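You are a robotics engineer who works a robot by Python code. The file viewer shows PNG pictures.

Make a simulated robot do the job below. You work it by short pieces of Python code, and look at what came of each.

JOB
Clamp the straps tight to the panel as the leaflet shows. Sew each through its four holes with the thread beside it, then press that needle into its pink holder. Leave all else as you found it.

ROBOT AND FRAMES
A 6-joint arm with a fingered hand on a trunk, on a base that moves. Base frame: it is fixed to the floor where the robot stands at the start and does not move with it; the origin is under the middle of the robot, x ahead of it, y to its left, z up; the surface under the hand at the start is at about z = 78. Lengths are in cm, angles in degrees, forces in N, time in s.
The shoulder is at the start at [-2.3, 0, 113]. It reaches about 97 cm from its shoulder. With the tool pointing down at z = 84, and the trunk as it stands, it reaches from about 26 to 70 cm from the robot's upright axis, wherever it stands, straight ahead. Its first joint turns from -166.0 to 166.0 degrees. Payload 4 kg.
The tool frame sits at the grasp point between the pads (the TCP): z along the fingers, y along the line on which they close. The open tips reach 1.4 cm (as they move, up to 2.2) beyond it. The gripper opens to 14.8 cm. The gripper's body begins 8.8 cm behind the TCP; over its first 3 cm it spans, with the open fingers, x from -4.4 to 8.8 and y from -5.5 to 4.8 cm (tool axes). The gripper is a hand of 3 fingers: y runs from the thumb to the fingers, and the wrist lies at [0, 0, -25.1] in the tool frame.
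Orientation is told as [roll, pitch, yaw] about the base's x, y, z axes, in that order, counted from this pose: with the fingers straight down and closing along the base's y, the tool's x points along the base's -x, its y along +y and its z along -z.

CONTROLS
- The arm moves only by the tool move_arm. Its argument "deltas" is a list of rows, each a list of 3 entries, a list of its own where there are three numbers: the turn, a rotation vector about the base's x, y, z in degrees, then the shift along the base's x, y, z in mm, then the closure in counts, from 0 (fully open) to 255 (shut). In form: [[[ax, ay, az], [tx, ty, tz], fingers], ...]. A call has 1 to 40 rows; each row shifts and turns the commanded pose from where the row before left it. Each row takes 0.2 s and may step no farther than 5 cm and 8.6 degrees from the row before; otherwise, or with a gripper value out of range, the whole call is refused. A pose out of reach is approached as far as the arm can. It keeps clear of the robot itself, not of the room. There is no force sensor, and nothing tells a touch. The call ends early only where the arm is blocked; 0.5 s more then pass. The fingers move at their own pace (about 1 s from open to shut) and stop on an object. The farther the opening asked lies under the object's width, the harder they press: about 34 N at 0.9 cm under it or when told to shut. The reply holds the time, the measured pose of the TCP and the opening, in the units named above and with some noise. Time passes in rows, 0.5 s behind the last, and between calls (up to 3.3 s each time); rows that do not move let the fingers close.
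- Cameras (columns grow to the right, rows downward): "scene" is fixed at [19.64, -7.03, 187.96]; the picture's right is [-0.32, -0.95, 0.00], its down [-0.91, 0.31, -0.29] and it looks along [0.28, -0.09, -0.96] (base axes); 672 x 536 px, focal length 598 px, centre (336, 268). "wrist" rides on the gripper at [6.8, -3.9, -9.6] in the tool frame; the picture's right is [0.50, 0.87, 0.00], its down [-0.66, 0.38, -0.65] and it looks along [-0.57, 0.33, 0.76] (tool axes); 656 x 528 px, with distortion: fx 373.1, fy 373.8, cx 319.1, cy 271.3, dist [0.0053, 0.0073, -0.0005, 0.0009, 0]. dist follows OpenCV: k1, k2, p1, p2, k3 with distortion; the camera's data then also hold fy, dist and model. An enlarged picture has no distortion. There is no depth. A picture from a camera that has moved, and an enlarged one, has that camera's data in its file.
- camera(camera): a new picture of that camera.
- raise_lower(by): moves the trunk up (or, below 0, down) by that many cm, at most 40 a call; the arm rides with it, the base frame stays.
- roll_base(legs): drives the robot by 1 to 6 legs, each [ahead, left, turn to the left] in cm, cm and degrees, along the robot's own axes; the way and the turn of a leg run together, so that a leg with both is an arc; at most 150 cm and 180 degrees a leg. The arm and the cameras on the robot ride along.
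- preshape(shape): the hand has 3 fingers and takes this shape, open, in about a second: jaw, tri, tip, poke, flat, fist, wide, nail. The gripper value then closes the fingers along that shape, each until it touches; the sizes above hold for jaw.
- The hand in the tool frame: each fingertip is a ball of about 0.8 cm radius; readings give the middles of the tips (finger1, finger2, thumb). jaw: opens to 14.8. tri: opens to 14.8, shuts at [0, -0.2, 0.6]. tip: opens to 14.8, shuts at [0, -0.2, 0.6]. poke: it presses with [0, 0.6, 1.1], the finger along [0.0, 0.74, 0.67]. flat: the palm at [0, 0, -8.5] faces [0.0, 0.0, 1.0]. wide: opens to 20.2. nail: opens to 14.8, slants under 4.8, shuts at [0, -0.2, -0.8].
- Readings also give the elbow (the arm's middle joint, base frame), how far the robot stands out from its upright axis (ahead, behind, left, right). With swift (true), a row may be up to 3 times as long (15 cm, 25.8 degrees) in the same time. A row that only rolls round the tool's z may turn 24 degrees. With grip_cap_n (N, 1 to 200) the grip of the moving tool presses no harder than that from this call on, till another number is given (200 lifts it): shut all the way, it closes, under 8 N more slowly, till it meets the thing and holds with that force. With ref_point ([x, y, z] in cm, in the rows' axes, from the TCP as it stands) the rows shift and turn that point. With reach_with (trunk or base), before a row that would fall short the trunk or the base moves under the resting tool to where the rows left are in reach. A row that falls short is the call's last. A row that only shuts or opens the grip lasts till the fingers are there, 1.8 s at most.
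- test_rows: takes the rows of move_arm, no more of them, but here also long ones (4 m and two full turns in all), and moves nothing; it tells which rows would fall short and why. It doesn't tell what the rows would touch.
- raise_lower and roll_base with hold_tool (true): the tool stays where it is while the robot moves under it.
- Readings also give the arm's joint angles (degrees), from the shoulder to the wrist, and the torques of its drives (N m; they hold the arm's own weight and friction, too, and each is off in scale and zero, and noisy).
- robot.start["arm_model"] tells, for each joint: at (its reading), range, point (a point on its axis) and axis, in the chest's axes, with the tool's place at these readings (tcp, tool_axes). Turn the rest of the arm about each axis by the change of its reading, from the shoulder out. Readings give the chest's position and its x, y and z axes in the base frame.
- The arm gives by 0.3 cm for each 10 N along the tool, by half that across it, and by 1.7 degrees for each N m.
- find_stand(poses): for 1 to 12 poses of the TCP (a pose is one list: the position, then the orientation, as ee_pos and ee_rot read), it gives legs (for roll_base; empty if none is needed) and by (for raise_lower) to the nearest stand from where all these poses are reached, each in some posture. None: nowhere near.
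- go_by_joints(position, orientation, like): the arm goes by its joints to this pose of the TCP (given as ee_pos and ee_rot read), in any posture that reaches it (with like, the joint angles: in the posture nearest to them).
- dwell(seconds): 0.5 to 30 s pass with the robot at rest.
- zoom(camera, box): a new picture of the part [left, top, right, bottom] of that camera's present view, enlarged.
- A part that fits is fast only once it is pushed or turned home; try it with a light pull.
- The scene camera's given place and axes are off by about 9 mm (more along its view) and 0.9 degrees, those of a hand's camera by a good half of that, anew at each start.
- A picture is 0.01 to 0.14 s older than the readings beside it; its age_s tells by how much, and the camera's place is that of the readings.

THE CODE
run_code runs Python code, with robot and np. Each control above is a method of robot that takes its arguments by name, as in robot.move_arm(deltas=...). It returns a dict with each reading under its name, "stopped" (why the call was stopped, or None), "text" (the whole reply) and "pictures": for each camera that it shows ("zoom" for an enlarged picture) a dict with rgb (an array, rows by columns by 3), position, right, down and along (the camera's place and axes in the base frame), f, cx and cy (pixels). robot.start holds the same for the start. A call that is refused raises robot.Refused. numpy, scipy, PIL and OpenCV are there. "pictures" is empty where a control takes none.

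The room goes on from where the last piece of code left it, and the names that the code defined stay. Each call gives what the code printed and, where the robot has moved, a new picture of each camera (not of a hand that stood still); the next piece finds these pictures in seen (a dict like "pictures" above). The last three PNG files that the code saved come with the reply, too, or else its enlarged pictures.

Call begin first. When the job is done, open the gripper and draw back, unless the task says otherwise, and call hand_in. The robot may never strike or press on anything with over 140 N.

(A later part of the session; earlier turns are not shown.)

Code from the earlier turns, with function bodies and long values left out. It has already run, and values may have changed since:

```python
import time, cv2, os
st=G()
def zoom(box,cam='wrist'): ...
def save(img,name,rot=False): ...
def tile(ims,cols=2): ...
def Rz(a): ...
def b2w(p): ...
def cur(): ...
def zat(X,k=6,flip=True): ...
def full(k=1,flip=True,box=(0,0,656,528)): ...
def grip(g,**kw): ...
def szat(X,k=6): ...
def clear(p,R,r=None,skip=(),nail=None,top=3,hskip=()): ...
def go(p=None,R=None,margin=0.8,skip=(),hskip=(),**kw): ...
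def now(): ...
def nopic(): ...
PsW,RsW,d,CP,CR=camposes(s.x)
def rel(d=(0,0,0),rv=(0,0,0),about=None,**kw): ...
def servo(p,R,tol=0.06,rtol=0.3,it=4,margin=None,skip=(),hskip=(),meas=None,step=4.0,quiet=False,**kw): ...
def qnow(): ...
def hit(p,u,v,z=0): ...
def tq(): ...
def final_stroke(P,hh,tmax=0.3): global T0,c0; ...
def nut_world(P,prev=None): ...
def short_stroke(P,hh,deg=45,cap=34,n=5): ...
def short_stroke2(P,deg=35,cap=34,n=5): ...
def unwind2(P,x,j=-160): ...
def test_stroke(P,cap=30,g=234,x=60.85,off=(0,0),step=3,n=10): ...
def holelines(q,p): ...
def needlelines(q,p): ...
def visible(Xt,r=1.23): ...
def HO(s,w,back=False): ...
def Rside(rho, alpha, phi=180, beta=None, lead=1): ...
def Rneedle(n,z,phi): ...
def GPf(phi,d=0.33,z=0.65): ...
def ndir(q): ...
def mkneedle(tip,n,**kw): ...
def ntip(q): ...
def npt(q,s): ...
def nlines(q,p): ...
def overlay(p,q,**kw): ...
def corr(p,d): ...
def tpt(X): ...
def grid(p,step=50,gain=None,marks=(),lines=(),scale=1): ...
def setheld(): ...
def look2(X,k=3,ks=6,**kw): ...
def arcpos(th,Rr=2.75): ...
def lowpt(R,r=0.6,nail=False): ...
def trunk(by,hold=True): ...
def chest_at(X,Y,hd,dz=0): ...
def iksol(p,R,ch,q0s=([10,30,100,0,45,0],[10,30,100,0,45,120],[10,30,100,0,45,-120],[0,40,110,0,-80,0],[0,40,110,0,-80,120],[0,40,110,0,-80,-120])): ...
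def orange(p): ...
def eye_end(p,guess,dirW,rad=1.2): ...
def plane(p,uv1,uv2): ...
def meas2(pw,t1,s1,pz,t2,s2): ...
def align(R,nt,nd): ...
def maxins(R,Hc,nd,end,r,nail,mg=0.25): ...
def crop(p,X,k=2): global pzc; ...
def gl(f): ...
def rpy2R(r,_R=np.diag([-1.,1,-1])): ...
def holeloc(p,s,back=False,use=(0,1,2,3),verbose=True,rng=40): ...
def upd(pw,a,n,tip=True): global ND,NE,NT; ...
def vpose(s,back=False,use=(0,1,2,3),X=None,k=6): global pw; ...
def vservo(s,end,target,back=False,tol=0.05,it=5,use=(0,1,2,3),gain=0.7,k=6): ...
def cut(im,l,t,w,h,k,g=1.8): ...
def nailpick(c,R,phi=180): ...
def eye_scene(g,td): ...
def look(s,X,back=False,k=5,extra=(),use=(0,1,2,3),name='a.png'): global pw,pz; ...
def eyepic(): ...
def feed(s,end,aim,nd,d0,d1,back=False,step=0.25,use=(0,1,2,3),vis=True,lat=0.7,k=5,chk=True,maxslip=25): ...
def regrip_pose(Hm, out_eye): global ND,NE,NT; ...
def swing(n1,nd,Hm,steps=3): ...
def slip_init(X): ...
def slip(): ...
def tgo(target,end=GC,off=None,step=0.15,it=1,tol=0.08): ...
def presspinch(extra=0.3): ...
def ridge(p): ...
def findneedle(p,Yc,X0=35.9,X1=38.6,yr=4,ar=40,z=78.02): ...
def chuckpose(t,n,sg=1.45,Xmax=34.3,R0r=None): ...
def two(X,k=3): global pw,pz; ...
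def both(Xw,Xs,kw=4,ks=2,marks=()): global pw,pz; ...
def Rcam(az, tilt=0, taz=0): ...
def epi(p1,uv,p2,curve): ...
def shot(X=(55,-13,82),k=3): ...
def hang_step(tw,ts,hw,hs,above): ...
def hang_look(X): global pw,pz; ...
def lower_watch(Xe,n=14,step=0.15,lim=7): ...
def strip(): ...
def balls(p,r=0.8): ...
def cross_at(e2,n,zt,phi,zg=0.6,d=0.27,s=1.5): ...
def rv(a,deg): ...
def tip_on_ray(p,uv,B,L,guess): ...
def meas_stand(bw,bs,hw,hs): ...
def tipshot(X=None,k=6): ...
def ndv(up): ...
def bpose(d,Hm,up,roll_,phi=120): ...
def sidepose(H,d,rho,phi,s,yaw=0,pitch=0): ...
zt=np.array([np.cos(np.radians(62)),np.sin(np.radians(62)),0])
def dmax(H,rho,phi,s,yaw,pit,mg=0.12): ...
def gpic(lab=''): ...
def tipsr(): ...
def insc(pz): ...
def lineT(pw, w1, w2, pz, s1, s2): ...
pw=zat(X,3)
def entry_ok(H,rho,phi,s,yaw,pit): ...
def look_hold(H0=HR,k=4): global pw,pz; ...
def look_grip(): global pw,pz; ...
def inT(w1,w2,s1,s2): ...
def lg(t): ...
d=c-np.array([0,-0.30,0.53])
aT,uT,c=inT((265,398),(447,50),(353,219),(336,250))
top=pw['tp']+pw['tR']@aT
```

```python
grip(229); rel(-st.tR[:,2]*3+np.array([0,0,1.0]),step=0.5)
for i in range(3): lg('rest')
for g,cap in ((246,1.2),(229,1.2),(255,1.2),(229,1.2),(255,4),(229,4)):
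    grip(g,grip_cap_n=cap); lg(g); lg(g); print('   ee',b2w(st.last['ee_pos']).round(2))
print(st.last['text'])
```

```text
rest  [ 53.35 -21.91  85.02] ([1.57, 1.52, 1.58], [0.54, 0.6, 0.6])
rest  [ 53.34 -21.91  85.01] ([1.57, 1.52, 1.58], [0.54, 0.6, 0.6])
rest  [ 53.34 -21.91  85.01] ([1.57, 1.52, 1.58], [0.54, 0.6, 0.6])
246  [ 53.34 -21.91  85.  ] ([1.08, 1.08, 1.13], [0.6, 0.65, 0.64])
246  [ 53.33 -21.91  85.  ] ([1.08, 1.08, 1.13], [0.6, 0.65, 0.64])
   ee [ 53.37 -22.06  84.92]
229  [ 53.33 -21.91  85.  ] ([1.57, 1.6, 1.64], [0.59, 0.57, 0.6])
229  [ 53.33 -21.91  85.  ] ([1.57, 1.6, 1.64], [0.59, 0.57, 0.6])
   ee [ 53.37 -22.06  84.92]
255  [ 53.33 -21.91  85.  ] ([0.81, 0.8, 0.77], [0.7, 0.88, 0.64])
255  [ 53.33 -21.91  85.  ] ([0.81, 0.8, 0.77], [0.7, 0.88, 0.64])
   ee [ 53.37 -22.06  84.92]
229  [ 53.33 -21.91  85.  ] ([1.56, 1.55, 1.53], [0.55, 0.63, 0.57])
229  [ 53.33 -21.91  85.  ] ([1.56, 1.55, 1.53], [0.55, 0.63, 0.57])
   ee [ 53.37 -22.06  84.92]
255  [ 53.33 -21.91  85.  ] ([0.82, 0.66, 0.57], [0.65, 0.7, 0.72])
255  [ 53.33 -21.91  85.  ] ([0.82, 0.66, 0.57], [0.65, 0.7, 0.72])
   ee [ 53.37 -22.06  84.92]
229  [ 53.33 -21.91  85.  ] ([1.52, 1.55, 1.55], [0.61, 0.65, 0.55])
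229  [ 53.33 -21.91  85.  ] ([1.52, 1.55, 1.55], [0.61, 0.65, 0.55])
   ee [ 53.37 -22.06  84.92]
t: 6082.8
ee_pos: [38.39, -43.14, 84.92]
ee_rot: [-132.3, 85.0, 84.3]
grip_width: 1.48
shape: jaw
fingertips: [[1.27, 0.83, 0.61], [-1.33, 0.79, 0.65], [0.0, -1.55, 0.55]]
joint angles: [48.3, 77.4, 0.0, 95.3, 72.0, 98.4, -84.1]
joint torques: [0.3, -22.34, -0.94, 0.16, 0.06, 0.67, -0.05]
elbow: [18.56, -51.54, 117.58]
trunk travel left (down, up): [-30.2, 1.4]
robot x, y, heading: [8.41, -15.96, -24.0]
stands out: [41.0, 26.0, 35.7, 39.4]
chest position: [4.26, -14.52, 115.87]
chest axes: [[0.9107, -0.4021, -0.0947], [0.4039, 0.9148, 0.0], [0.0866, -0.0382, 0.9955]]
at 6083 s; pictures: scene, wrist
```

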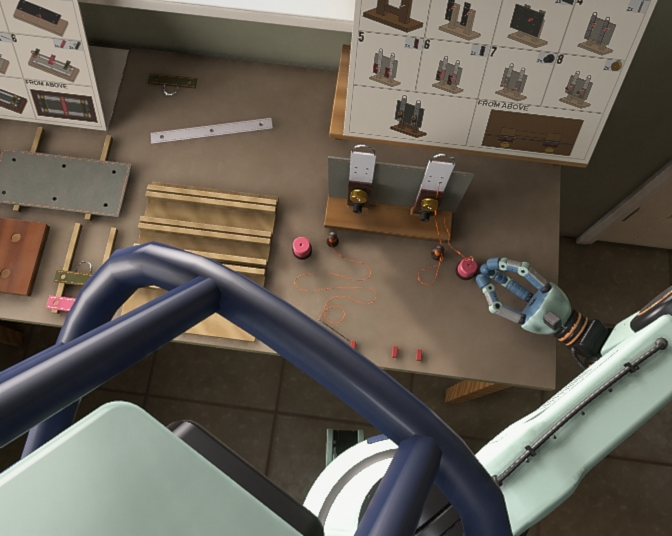

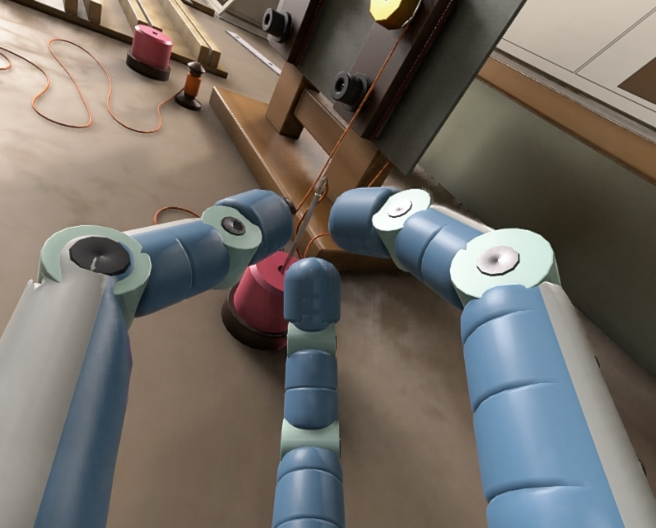

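```python
grip(246,grip_cap_n=1.2)
def lean_pose(H0,zt,lean=5.5,s=2.0,zg=0.52,phi=180):
    n=-(np.array([0,0,1.])*np.cos(np.radians(lean))+zt*np.sin(np.radians(lean))); e2=np.array(H0)-n*4.05
    G,R_,g_=cross_at(e2,n,zt,phi,zg=zg,s=s); return G-R_@g_,R_
H0=np.array([55.45,-18.87,81.39])
p_,R_=lean_pose(H0,zt,5.5,s=1.5,zg=1.05)
servo(p_-R_[:,2]*1.5,R_,step=0.5,it=2,tol=0.1); servo(p_,R_,step=0.15,it=2,tol=0.08); lg('push'); lg('push')
rel(-R_[:,2]*0.8,step=0.15); grip(229); now(); look_grip()
```

```text
servo 2 at [ 54.78 -20.9   84.96] err [-0.13 -0.05  0.  ] [0.14 0.09 0.25] w 0.44
servo 2 at [ 55.34 -19.71  84.84] err [ 0.01  0.08 -0.01] [-0.01 -0.25  0.11] w 0.44
push  [ 55.34 -19.71  84.84] ([1.08, 1.03, 1.09], [0.51, 0.58, 0.62])
push  [ 55.33 -19.71  84.83] ([1.08, 1.03, 1.09], [0.51, 0.58, 0.62])
([1.56, 1.56, 1.5], [0.57, 0.54, 0.58])
at 6101 s; pictures: scene, wrist, z.png, a.png
```

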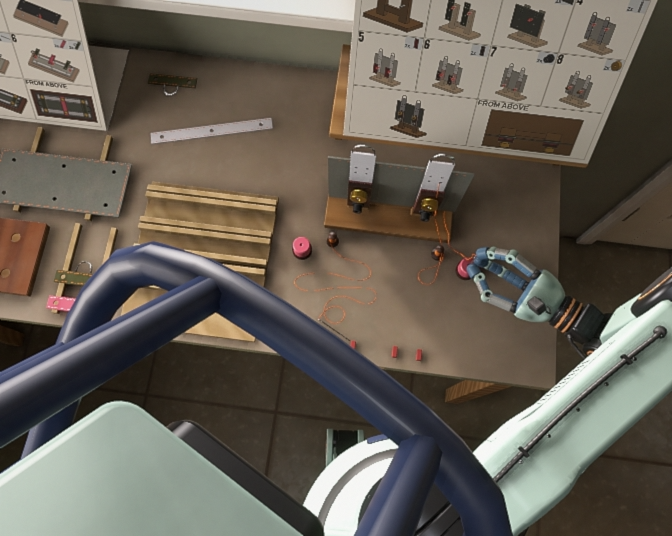

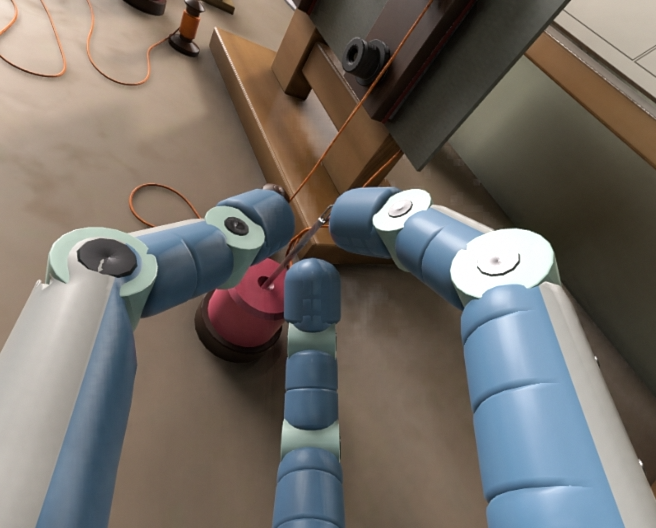

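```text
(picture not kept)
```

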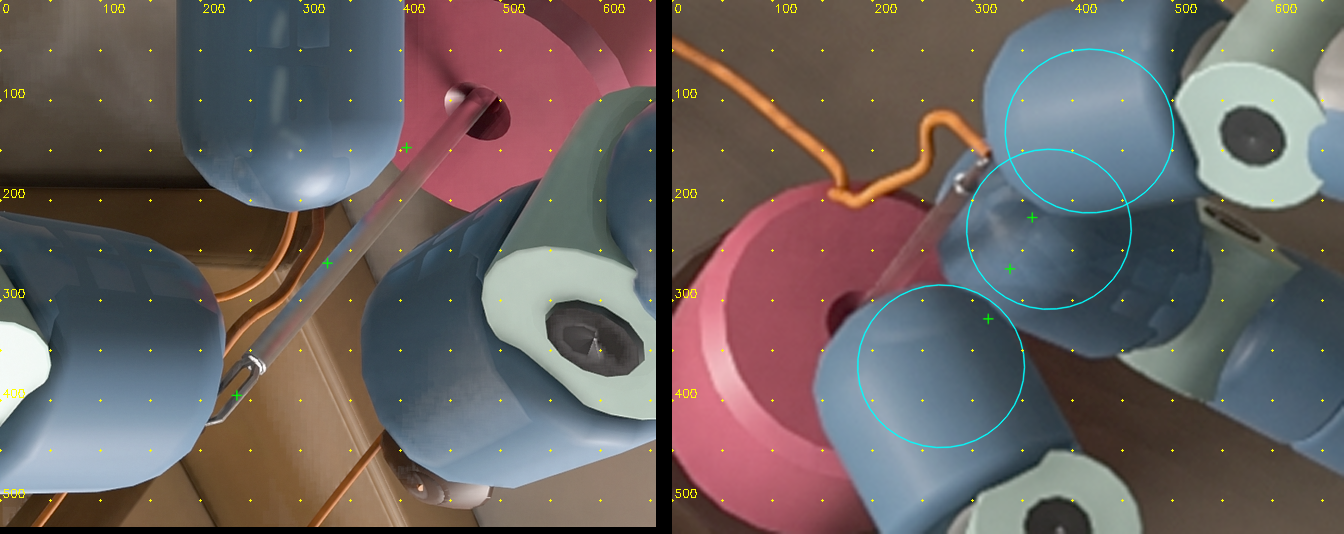

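```python
aT,uT,c=inT((255,365),(477,105),(291,184),(200,297))
e2=pw['tp']+pw['tR']@aT; n=pw['tR']@uT; print(e2.round(2),n.round(3),'lean',np.degrees(np.arcsin(n@zt)).round(1),(e2+n*(81.39-e2[2])/n[2]).round(2))
```

```text
pt [ 0.7  -0.02  1.33] [0.02, 0.02] dir [-0.992 -0.057  0.11 ] at x=0 [ 0.   -0.06  1.41]
[ 55.76 -19.    85.44] [-0.048  0.039 -0.998] lean 0.7 [ 55.56 -18.84  81.39]
at 6101 s; pictures: none, as the robot has not moved
```

```python
def place(e2,n,s=2.0,zg=0.52,extra=2.0,phi=180,g=231):
    n2=n-zt*np.radians(extra); n2/=np.linalg.norm(n2); G,R_,g_=cross_at(e2,n,zt,phi,zg=zg,s=s); R_=cross_at(e2,n2,zt,phi)[1]; p_=G-R_@g_
    grip(g); servo(p_+[0,0,0.5],R_,step=0.3,it=2,tol=0.05); T=st.tp.copy(); rel([0,0,-0.5],step=0.15)
    for i in range(4): now(); print((st.tp-p_).round(2),tipsr())
    return p_,R_
p_,R_=place(e2,n); look_grip()
```

```text
servo 2 at [ 55.67 -19.66  84.72] err [0.02 0.13 0.01] [ 0.12  0.08 -0.23] w 1.26
[-0.02 -0.06  0.04] ([1.56, 1.42, 1.5], [0.57, 0.6, 0.58])
[-0.02 -0.06  0.04] ([1.56, 1.42, 1.5], [0.57, 0.6, 0.58])
[-0.02 -0.06  0.04] ([1.56, 1.42, 1.5], [0.57, 0.6, 0.58])
[-0.02 -0.06  0.04] ([1.56, 1.42, 1.5], [0.57, 0.6, 0.58])
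([1.56, 1.42, 1.5], [0.57, 0.6, 0.58])
at 6113 s; pictures: scene, wrist, z.png, a.png
```

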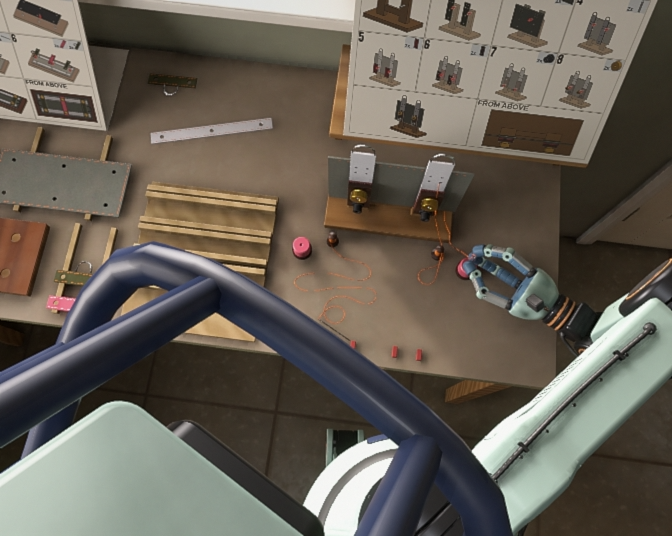

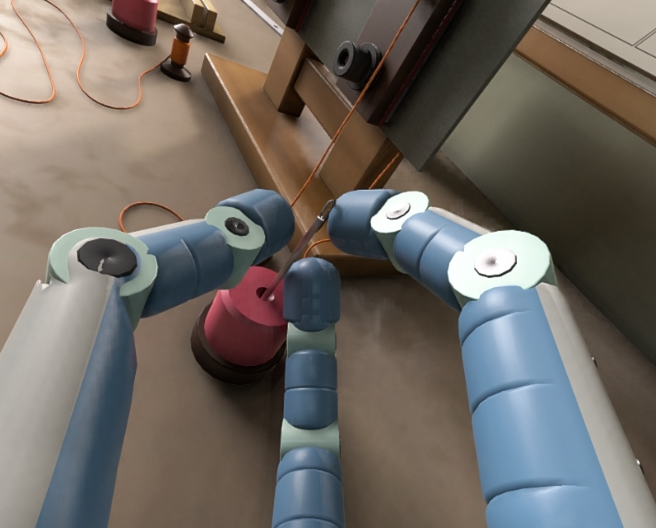

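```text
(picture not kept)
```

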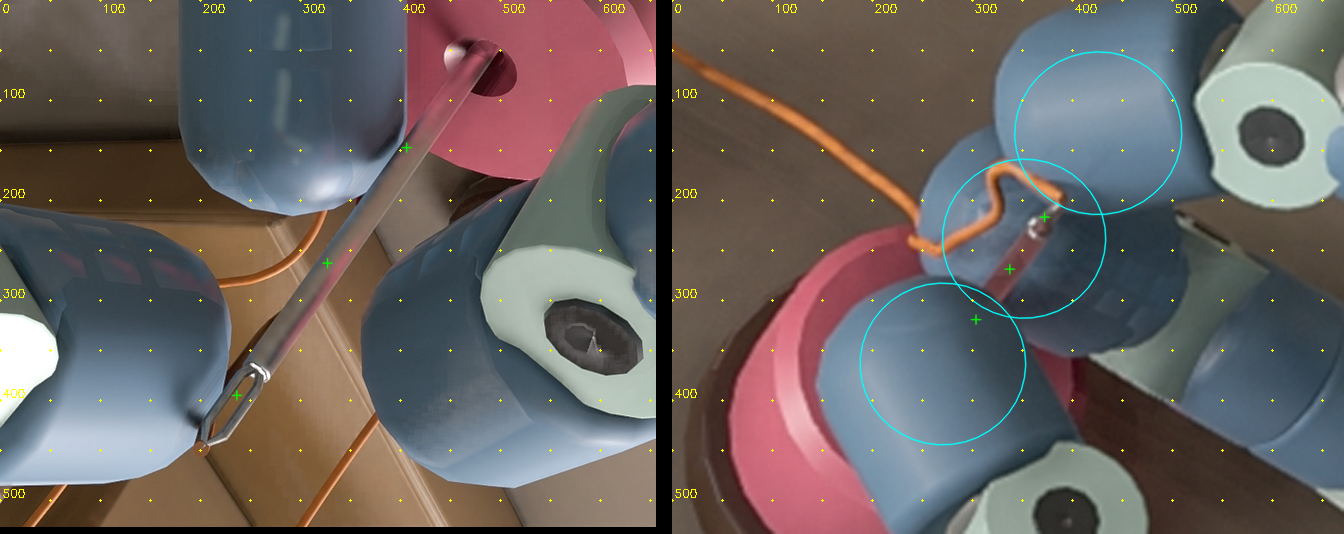

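```python
aT,uT,c=inT((259,372),(477,62),(367,228),(321,291))
if abs(c[2]-0.52)>0.04: rel(st.tR[:,2]*(c[2]-0.52),step=0.1); now(); print('moved',(pw['tR'].T@(st.tp-pw['tp'])).round(2))
T=st.tp.copy(); grip(246,grip_cap_n=1.2)
for i in range(4): now(); print((st.tR.T@(st.tp-T)).round(2),tipsr())
look_grip()
```

```text
pt [ 1.2  -0.31  0.53] [0.018, 0.018] dir [-1.    -0.008  0.017] at x=0 [ 0.   -0.32  0.55]
[-0.   -0.01  0.01] ([1.14, 1.19, 1.16], [0.57, 0.48, 0.64])
[-0.   -0.02  0.01] ([1.14, 1.2, 1.16], [0.57, 0.65, 0.64])
[-0.   -0.02  0.  ] ([1.14, 1.2, 1.16], [0.57, 0.65, 0.64])
[-0.   -0.02  0.01] ([1.14, 1.2, 1.16], [0.57, 0.65, 0.64])
([1.14, 1.2, 1.16], [0.57, 0.65, 0.64])
at 6120 s; pictures: scene, wrist, z.png, a.png
```

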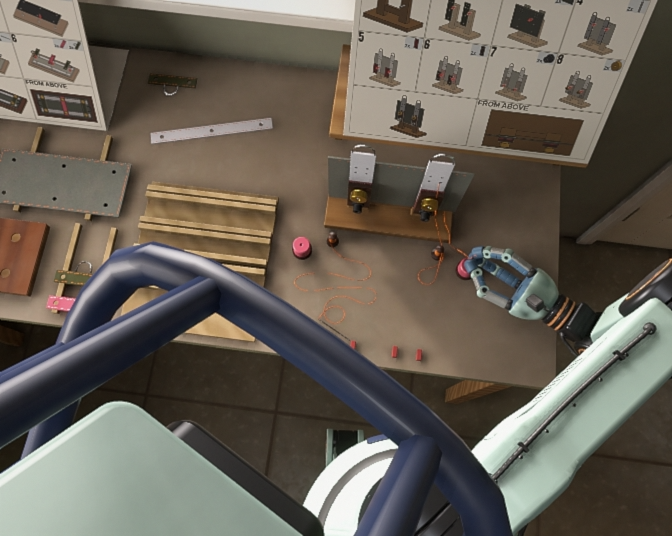

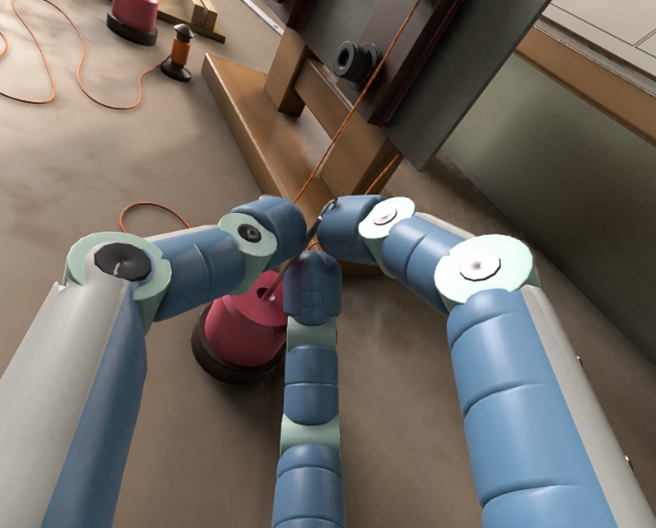

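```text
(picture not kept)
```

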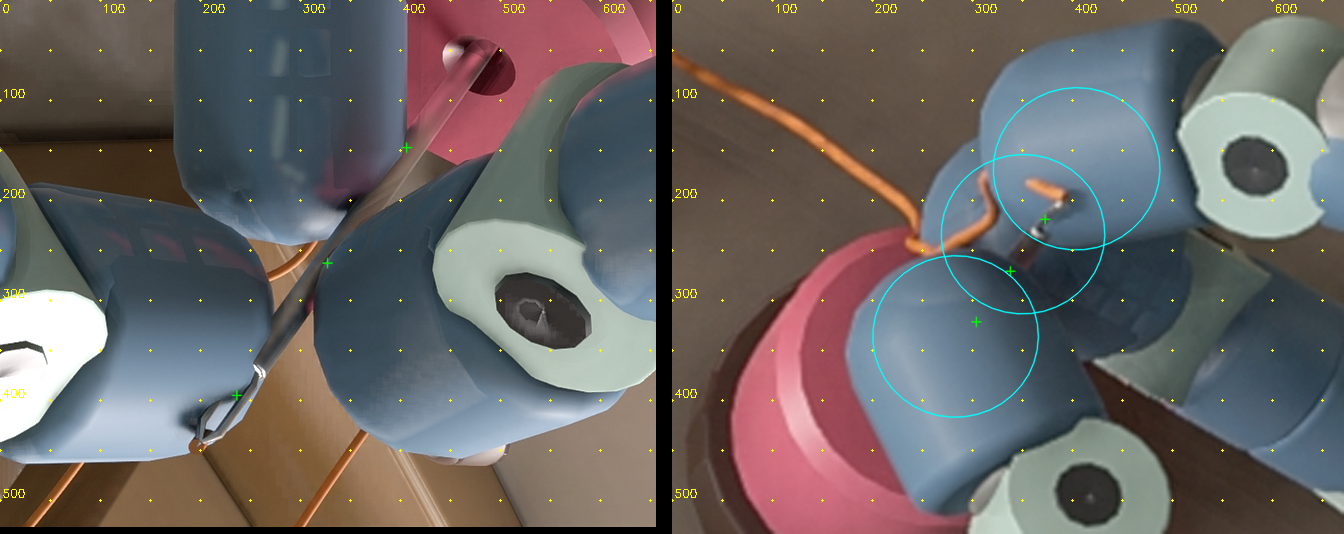

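```python
def wpic(lab='',k=3):
    X=np.array([-1.5,-0.3,0.55]); u,v=(lambda c:c[:2]/c[2]*373.4+np.array([319.1,271.3]))(CR.T@(X-CP)); w,h=656/k,528/k
    im=zoom([u-w/2,v-h/2,u+w/2,v+h/2])['rgb'][::-1,::-1][:,164:492].copy(); im=np.clip(im*1.3,0,255).astype(np.uint8)
    for x in range(0,328,50):
        for y in range(0,528,50): cv2.circle(im,(x,y),1,(255,255,0),-1)
    cv2.putText(im,lab,(4,14),0,0.5,(255,255,0),1); return im
nW=st.tR@np.array([-1.,0,0]); ims=[wpic('0')]
for dz in (0.8,0.8,0.5):
    rel(-nW*dz,step=0.25); ims.append(wpic('%.1f'%dz)); print(tipsr())
nopic(); save(tile(ims,4),'a.png')
```

```text
([1.14, 1.2, 1.16], [0.57, 0.65, 0.64])
([1.14, 1.2, 1.16], [0.57, 0.65, 0.64])
([1.14, 1.2, 1.16], [0.57, 0.65, 0.64])
at 6127 s; pictures: scene, wrist, z.png, a.png
```

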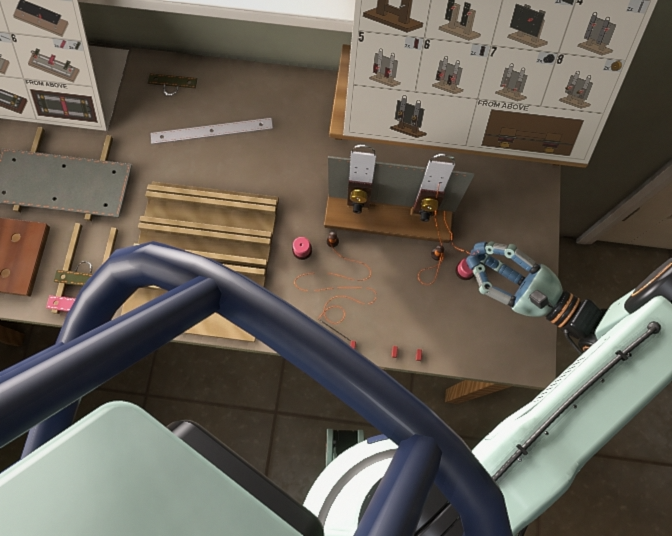

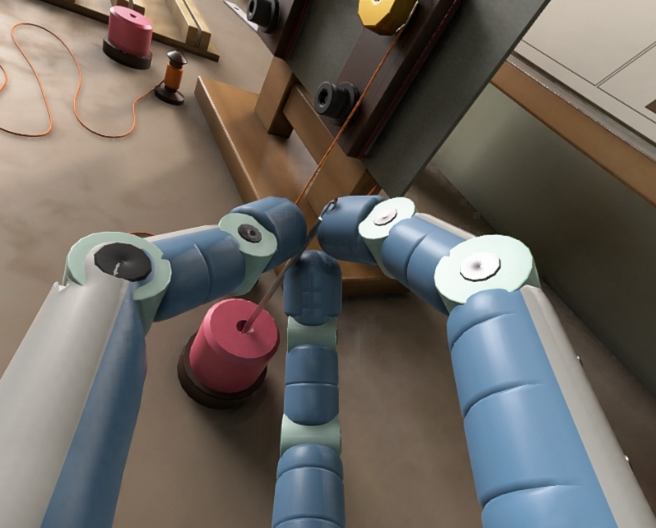

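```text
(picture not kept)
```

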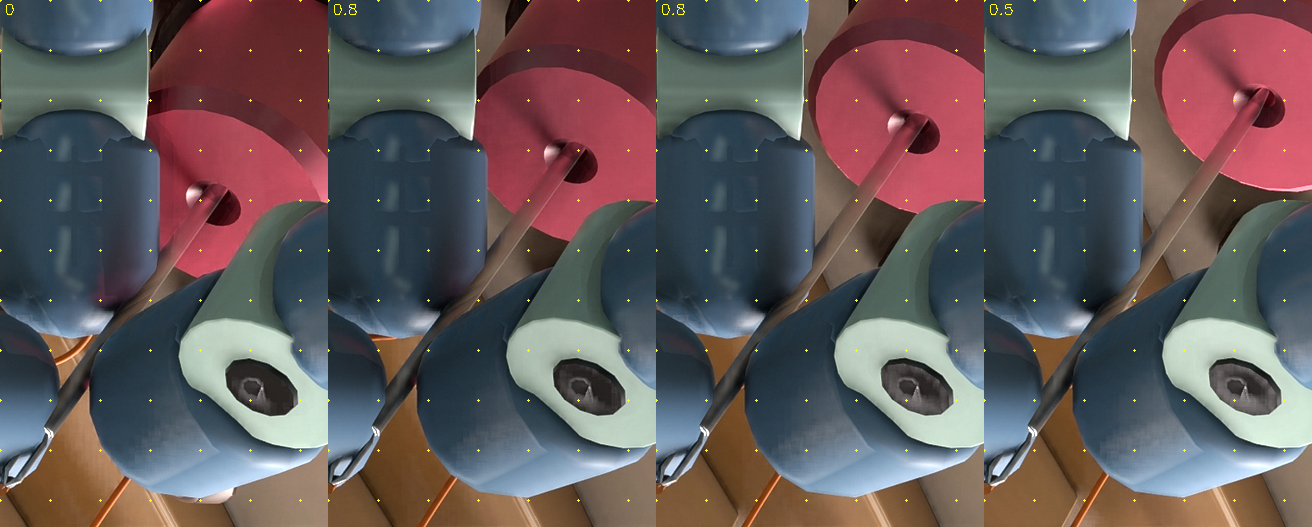

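```python
rel(-nW*0.7,step=0.25); ims=[wpic('free')]; print(tipsr())
for i in range(3): st.last=robot.dwell(seconds=1.5); ims.append(wpic('t%d'%i)); print(tipsr())
nopic(); save(tile(ims,4),'a.png')
```

```text
([1.14, 1.2, 1.16], [0.57, 0.65, 0.64])
([1.14, 1.2, 1.16], [0.57, 0.65, 0.64])
([1.14, 1.2, 1.16], [0.57, 0.65, 0.64])
([1.14, 1.2, 1.16], [0.57, 0.65, 0.64])
at 6137 s; pictures: scene, wrist, z.png, a.png
```

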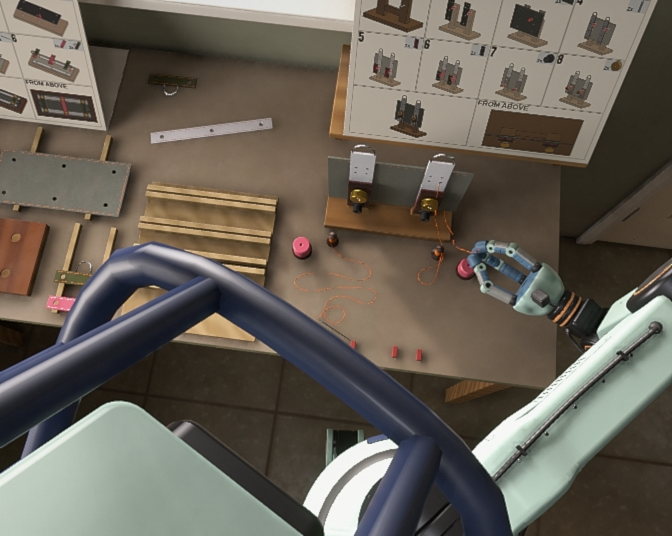

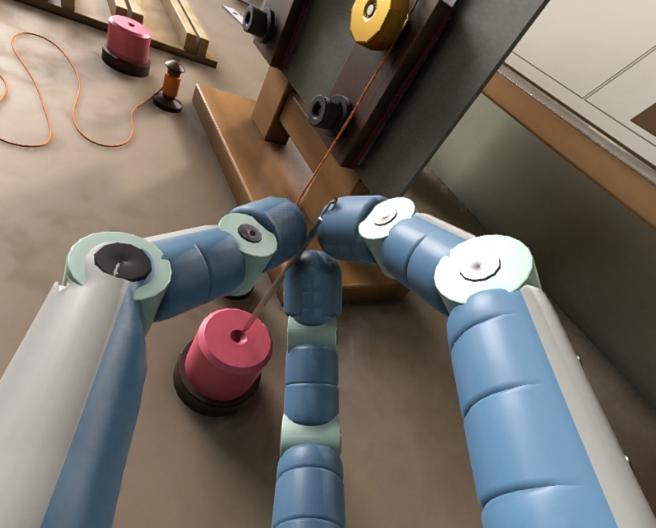

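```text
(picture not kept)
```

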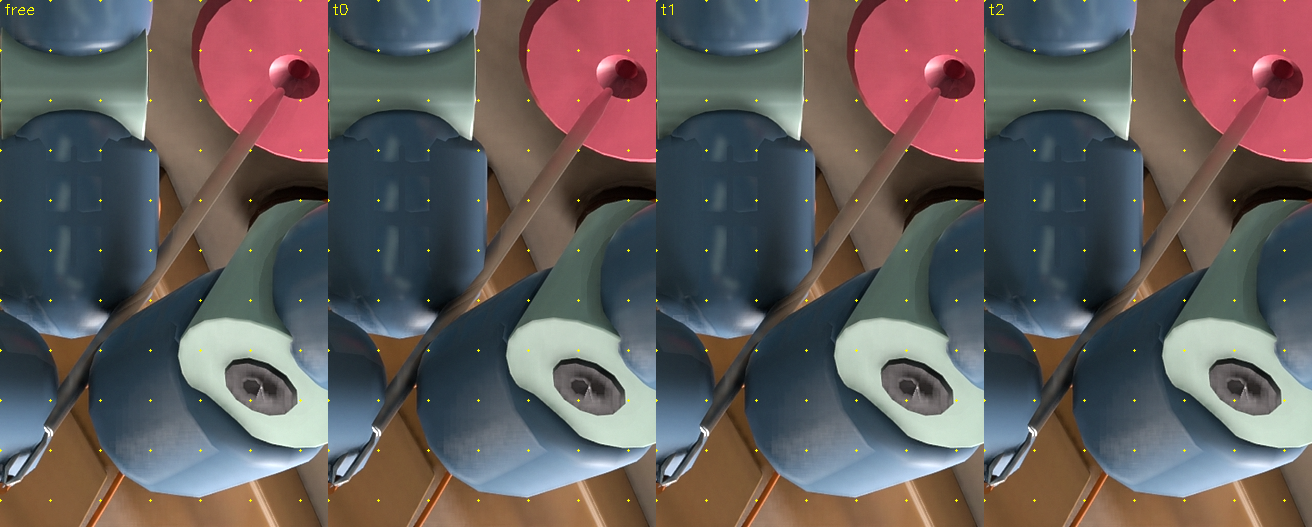

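```python
ND=np.array([-1.,0,0]); NT=np.array([-5.1,-0.33,0.6]); NE=NT-ND*7.1; setheld()
def sideR(rho,yaw=0,pitch=0,phi=180):
    n=Rz(yaw)@ndv(pitch); z=Rz(yaw)@np.array([0,np.sin(np.radians(rho)),-np.cos(np.radians(rho))]); z=z-n*(z@n)
    return align(Rneedle(n,z,phi),ND,n),n
rel([0,0,3],step=0.8)
p,R=cur(); go([58,-21,95],Rz(14)@R@Rz(45*np.sign((R.T@np.array([0,0,-1.]))[0])*0+0),step=1.5,astep=4,quiet=True,margin=0.5)
R1,_=sideR(88); go([65,-20,99],R1,step=1.2,astep=5,quiet=True,margin=0.5); now(); print(qnow(),tipsr())
X=tpt([-2,-0.3,0.55]); pw=zat(X,3); pz=crop(szat(X,6),X,2); mk=[tpt(NT),tpt(NE)]
nopic(); save(tile([grid(pw,gain=1.3,marks=mk),grid(pz,gain=1.3,marks=mk)]),'a.png')
```

```text
[ 35.   67.4  67.8  64.1 110.7  34.1] ([1.14, 1.2, 1.16], [0.57, 0.65, 0.64])
at 6148 s; pictures: scene, wrist, z.png, a.png
```

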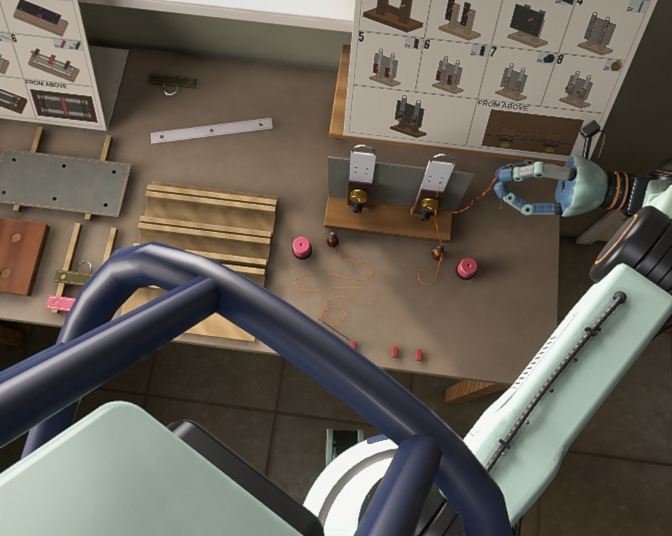

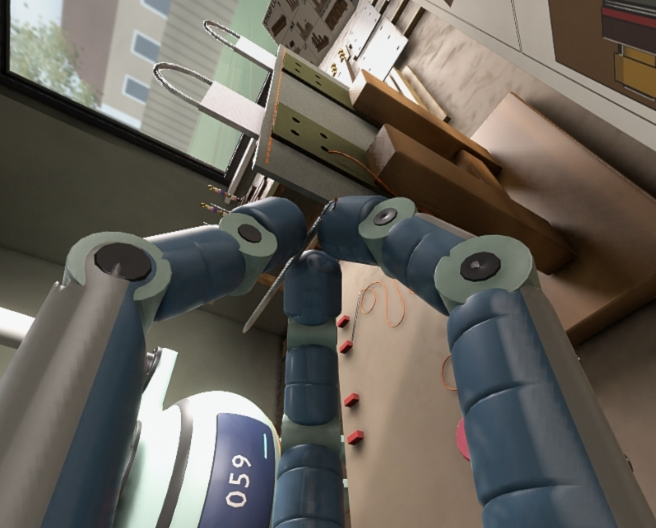

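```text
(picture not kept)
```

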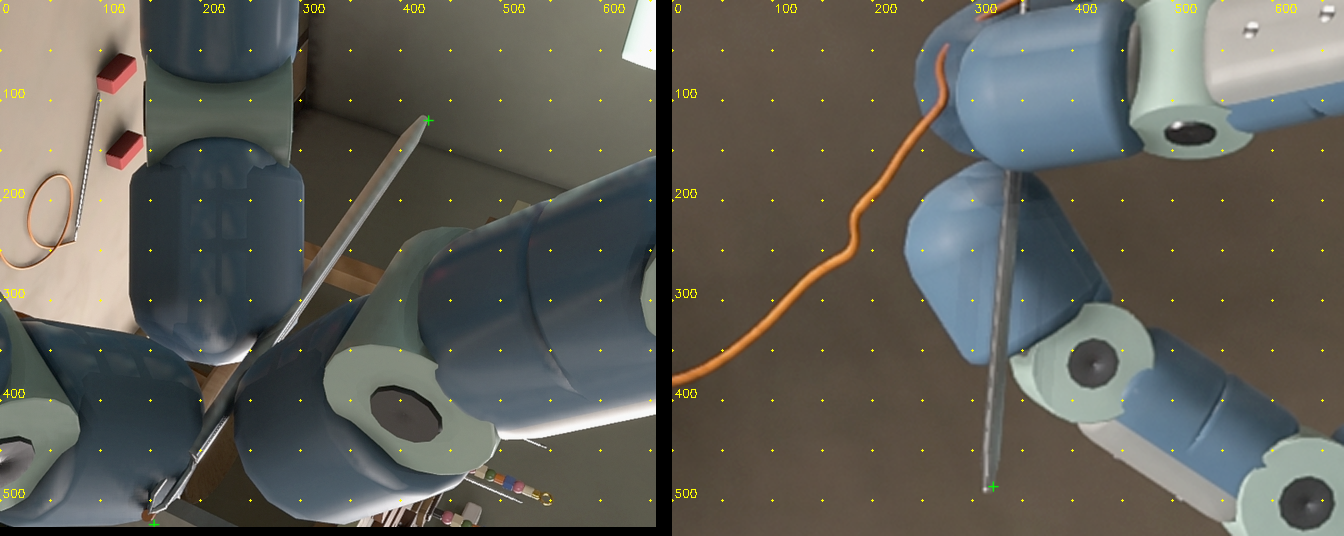

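```python
a,n_=meas2(pw,(425,116),(200,453),pz,(316,490),(341,175)); upd(pw,a,n_); print(NT.round(2),ND.round(3))
Hb=HO('R','LI',back=True)
def sp(Hb,d,rho,yaw,pit,phi=180):
    R_,n_=sideR(rho,yaw,pit,phi); return Hb+np.array([-0.3,0,0])+n_*(d-0.3)-R_@NT,R_
ENT=(65,3,-5); pe,Re=sp(Hb,-0.6,*ENT); print(pe.round(2),clear(pe,Re,r=1.1),clear(*sp(Hb,0.5,*ENT),r=1.1,hskip=('held',)))
go([pe[0]+0.1,-18.5,pe[2]+2.2],Re,step=1.0,astep=4,quiet=True,margin=0.2)
go([pe[0]+0.1,pe[1],pe[2]+2.0],Re,step=1.0,quiet=True,margin=0.2)
go(pe,Re,step=0.5,quiet=True,margin=0.2); now(); print(st.tp.round(2),tipsr())
def blook(s,Hb,k=6,use=(0,1,2,3)):
    global pw,pz
    X=Hb+[0.3,0,0]; pw=holeloc(zat(X,k),s,True,use=use); T=lambda v:pw['tp']+pw['tR']@v; feed.off=pw['tp']-st.tp
    mk=[T(NT),Hb]; pz=crop(szat(T(NT-ND*3),6),T(NT-ND*3),2); print('tip-hole',(T(NT)-Hb).round(2))
    nopic(); save(tile([grid(pw,gain=1.5,marks=mk),grid(pz,gain=1.3,marks=[T(NT),T(NT-ND*3),T(NE)])]),'a.png')
blook('R',Hb)
```

```text
end [ 59.677 -19.744  99.089] [0.025, 0.025] dir [-1.     0.019 -0.011] | tool [-5.15 -0.26  0.63] [-1.     0.014  0.017]
[-5.15 -0.26  0.63] [-1.     0.014  0.017]
[70.29 -8.69 97.98] [(-0.12, 'leaflet', 'cam'), (0.48, 'GR', 'held'), (0.78, 'PJ', 'held')] [(0.7, 'PJ', 'f21'), (0.85, 'leaflet', 'cam'), (1.21, 'GR', 'f21')]
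Traceback (most recent call last):
  File "code479", line 8, in <module>
    go(pe,Re,step=0.5,quiet=True,margin=0.2); now(); print(st.tp.round(2),tipsr())
    ~~^^^^^^^^^^^^^^^^^^^^^^^^^^^^^^^^^^^^^^
  File "code30", line 48, in go
    if c[0]<margin: raise RuntimeError('clearance %s'%(c,))
                    ^^^^^^^^^^^^^^^^^^^^^^^^^^^^^^^^^^^^^^^
RuntimeError: clearance (-0.12, 'leaflet', 'cam')
at 6156 s; pictures: scene, wrist
```

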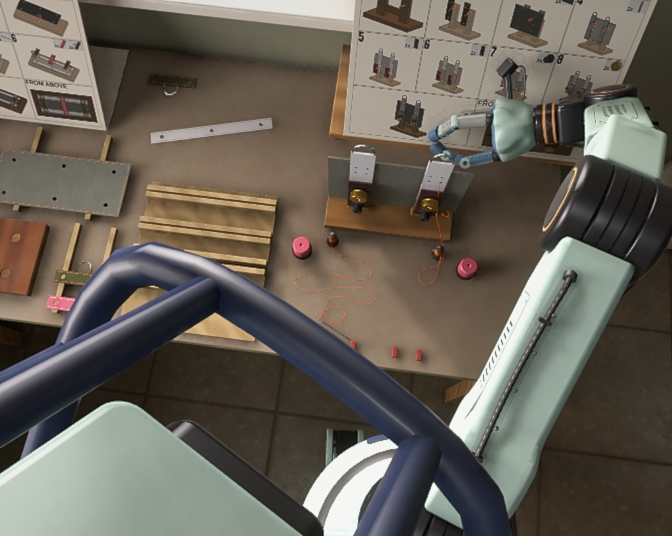

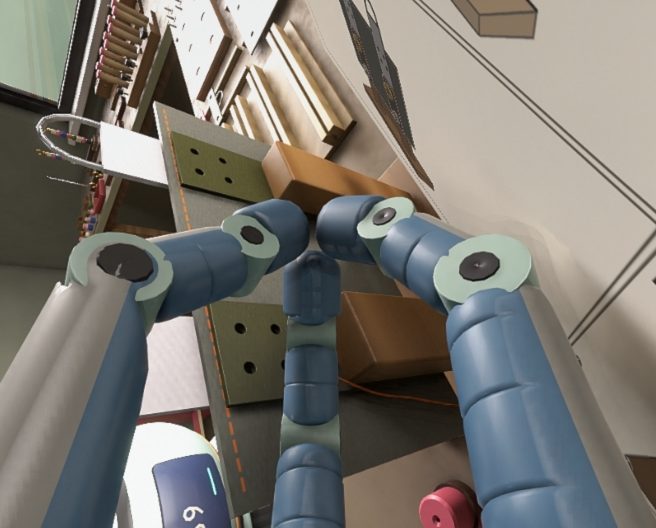

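```python
st.held=None; now(); print(st.tp.round(2),tipsr())
a=full(2); b=szat([65,-15,85],3)
nopic(); save(grid(a,gain=1.3),'a.png'); save(grid(b,gain=1.3),'b.png')
```

```text
[70.19 -9.07 99.79] ([1.08, 1.22, 1.11], [0.57, 0.47, 0.64])
at 6162 s; pictures: scene, wrist, z.png, a.png, b.png
```

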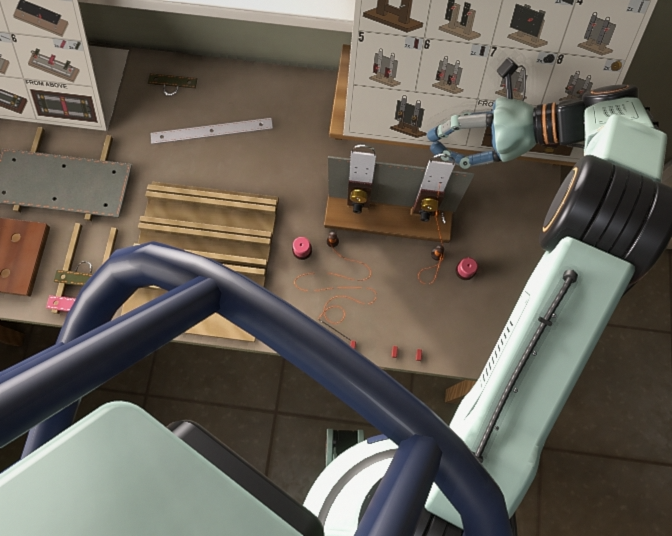

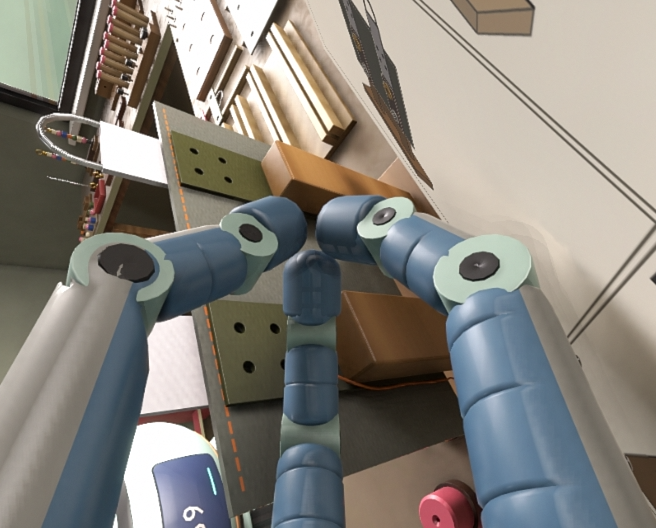

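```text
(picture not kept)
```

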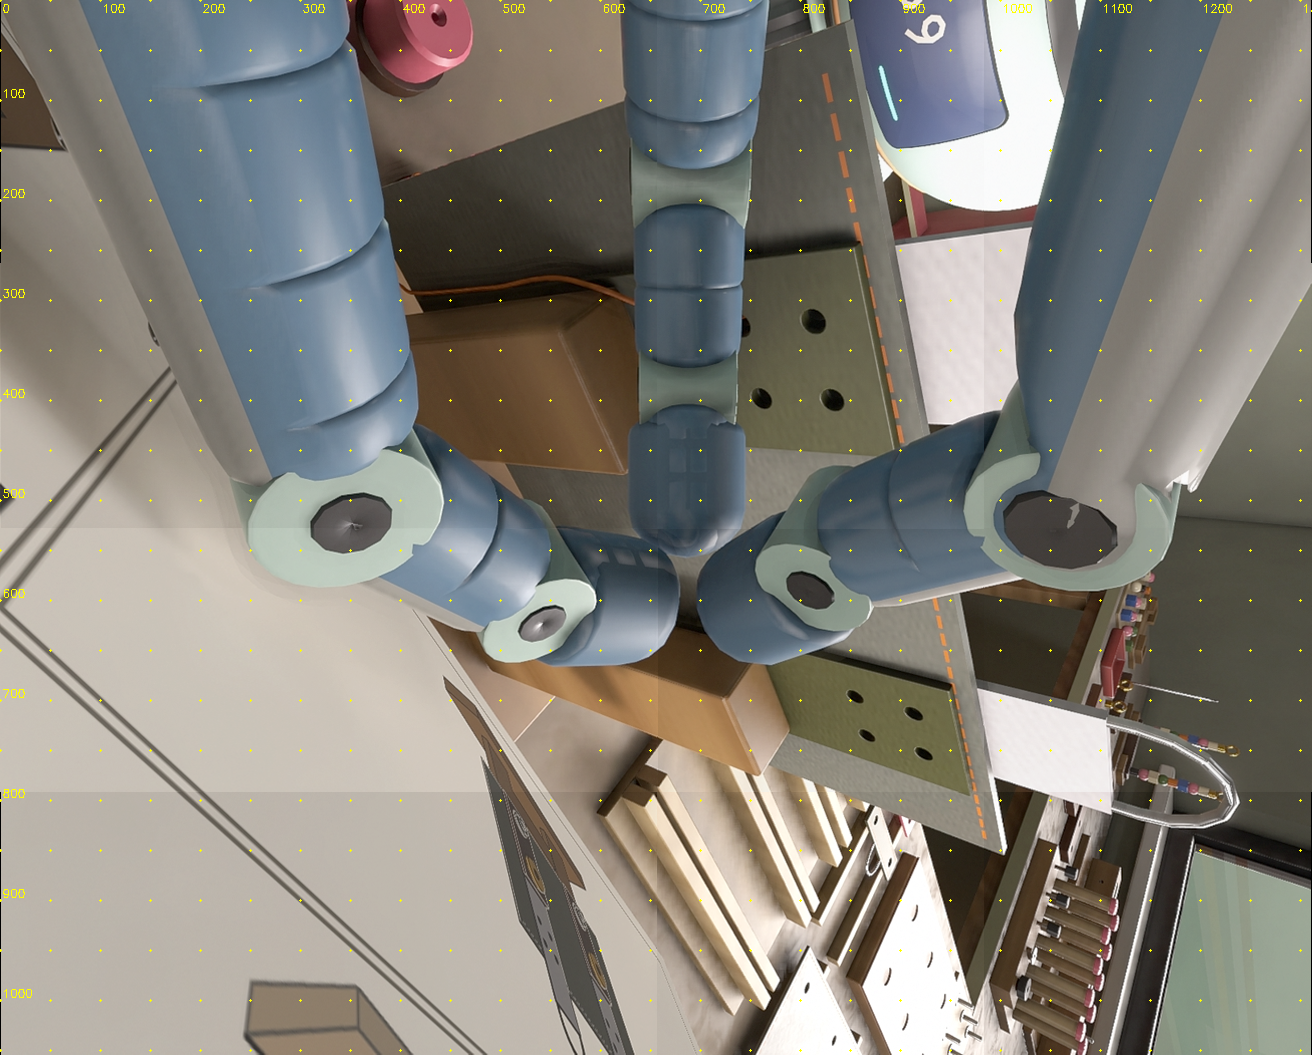

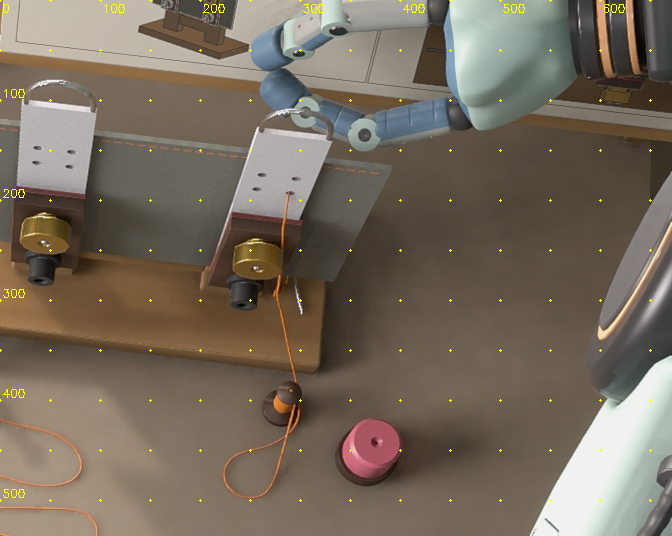

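```python
p,R=cur(); go([69.5,-21,101],quiet=True,margin=0.2,step=1.5); grip(150)
R2,_=sideR(60,-15,0,240); go([65,-24,93],R2,quiet=True,margin=0.5); now(); print(qnow())
a=full(2); nopic(); save(grid(a,gain=1.4),'a.png')
```

```text
[38.2 56.1 83.4 57.5 80.5 34.2]
at 6172 s; pictures: scene, wrist, z.png, a.png
```

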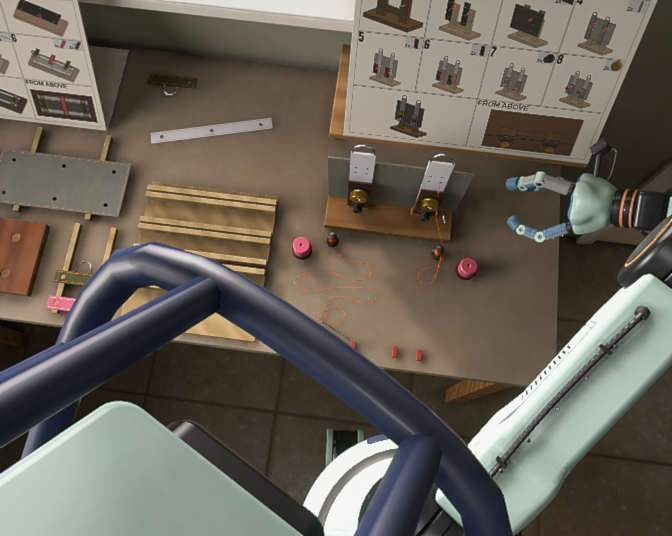

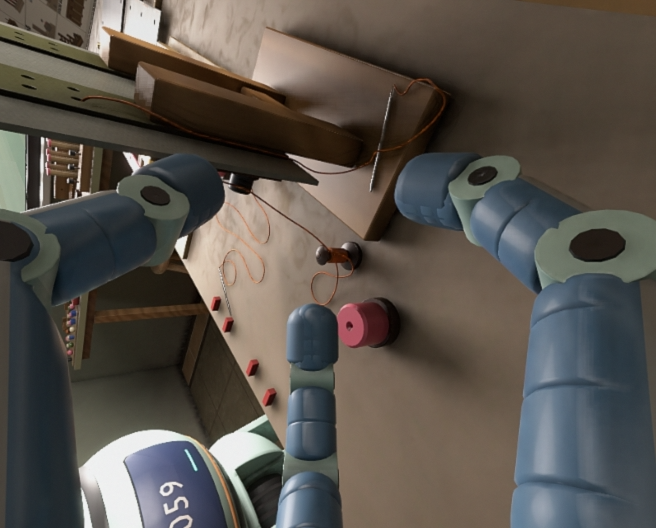

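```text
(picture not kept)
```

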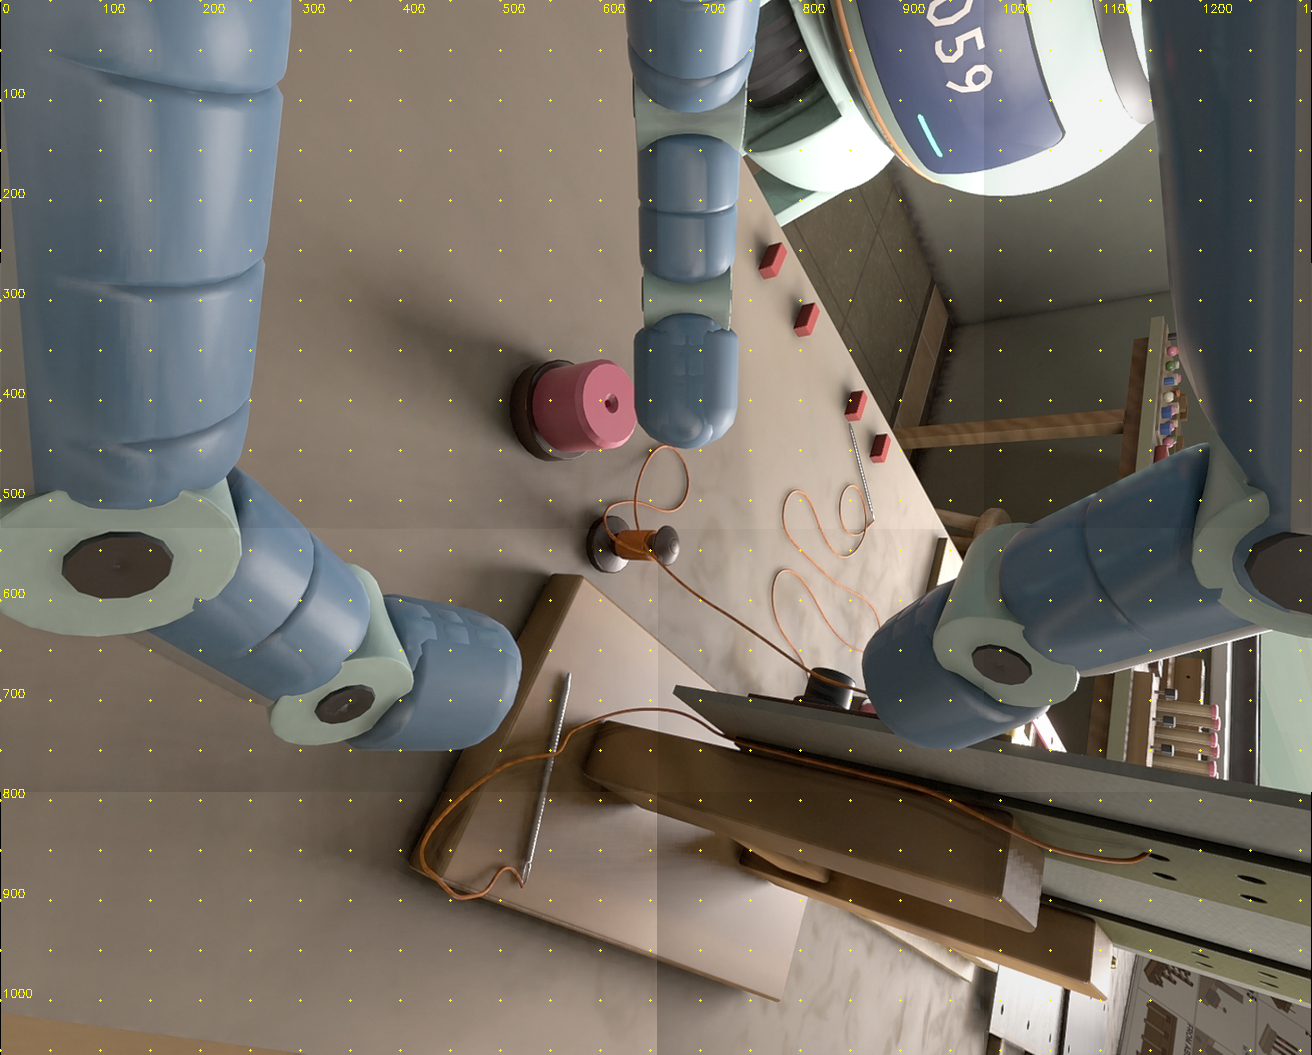

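```python
V1=a; e=hit(V1,524,885,79.85); t=hit(V1,570,673,79.85); print(e.round(2),t.round(2),np.linalg.norm(e-t))
Xl=hit(V1,430,860,79.8); print(Xl.round(2))
V1=zat(Xl,3)
R3=Rcam(200,35,-110); print(R3[:,2],R3@CP)
go([64,-21.5,88],R3,quiet=True,margin=0.5); now(); print(qnow())
V2=zat(Xl,3); nopic(); save(tile([grid(V1,gain=1.5),grid(V2,gain=1.5)]),'a.png')
```

```text
[ 70.69 -11.85  79.85] [ 63.86 -13.92  79.85] 7.138512159289943
[ 70.98 -15.94  79.8 ]
[ 0.196  0.539 -0.819] [-8.651 -6.42   4.928]
Traceback (most recent call last):
  File "code30", line 49, in go
    return mv(p,R,**kw)
  File "code12", line 3, in mv
    return move(None if pW is None else w2b(pW), None if RWt is None else RW@RWt, **kw)
  File "code6", line 18, in move
    r=send(rows_to(st.p,st.R,p,R,g,step,astep,n),**kw)
  File "code18", line 11, in send
    if 'every row is in reach' not in t: raise RuntimeError(t)
                                         ^^^^^^^^^^^^^^^^^^^^^
RuntimeError: would fall short: row 21, 22, 23, 24 (row 21: joint 6 at its end (1 is at the shoulder); short by 0.1 cm and 7.0 degrees; another posture of the arm reaches the last pose; with reach_with the robot looks for a place from which the rows are in reach)
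fingertips at the last pose, as now bent (base frame): [[46.5, -44.1, 88.0], [51.6, -48.2, 88.7], [46.4, -50.1, 85.0]]
at 6176 s; pictures: scene, wrist, 8753_zoom.png
```

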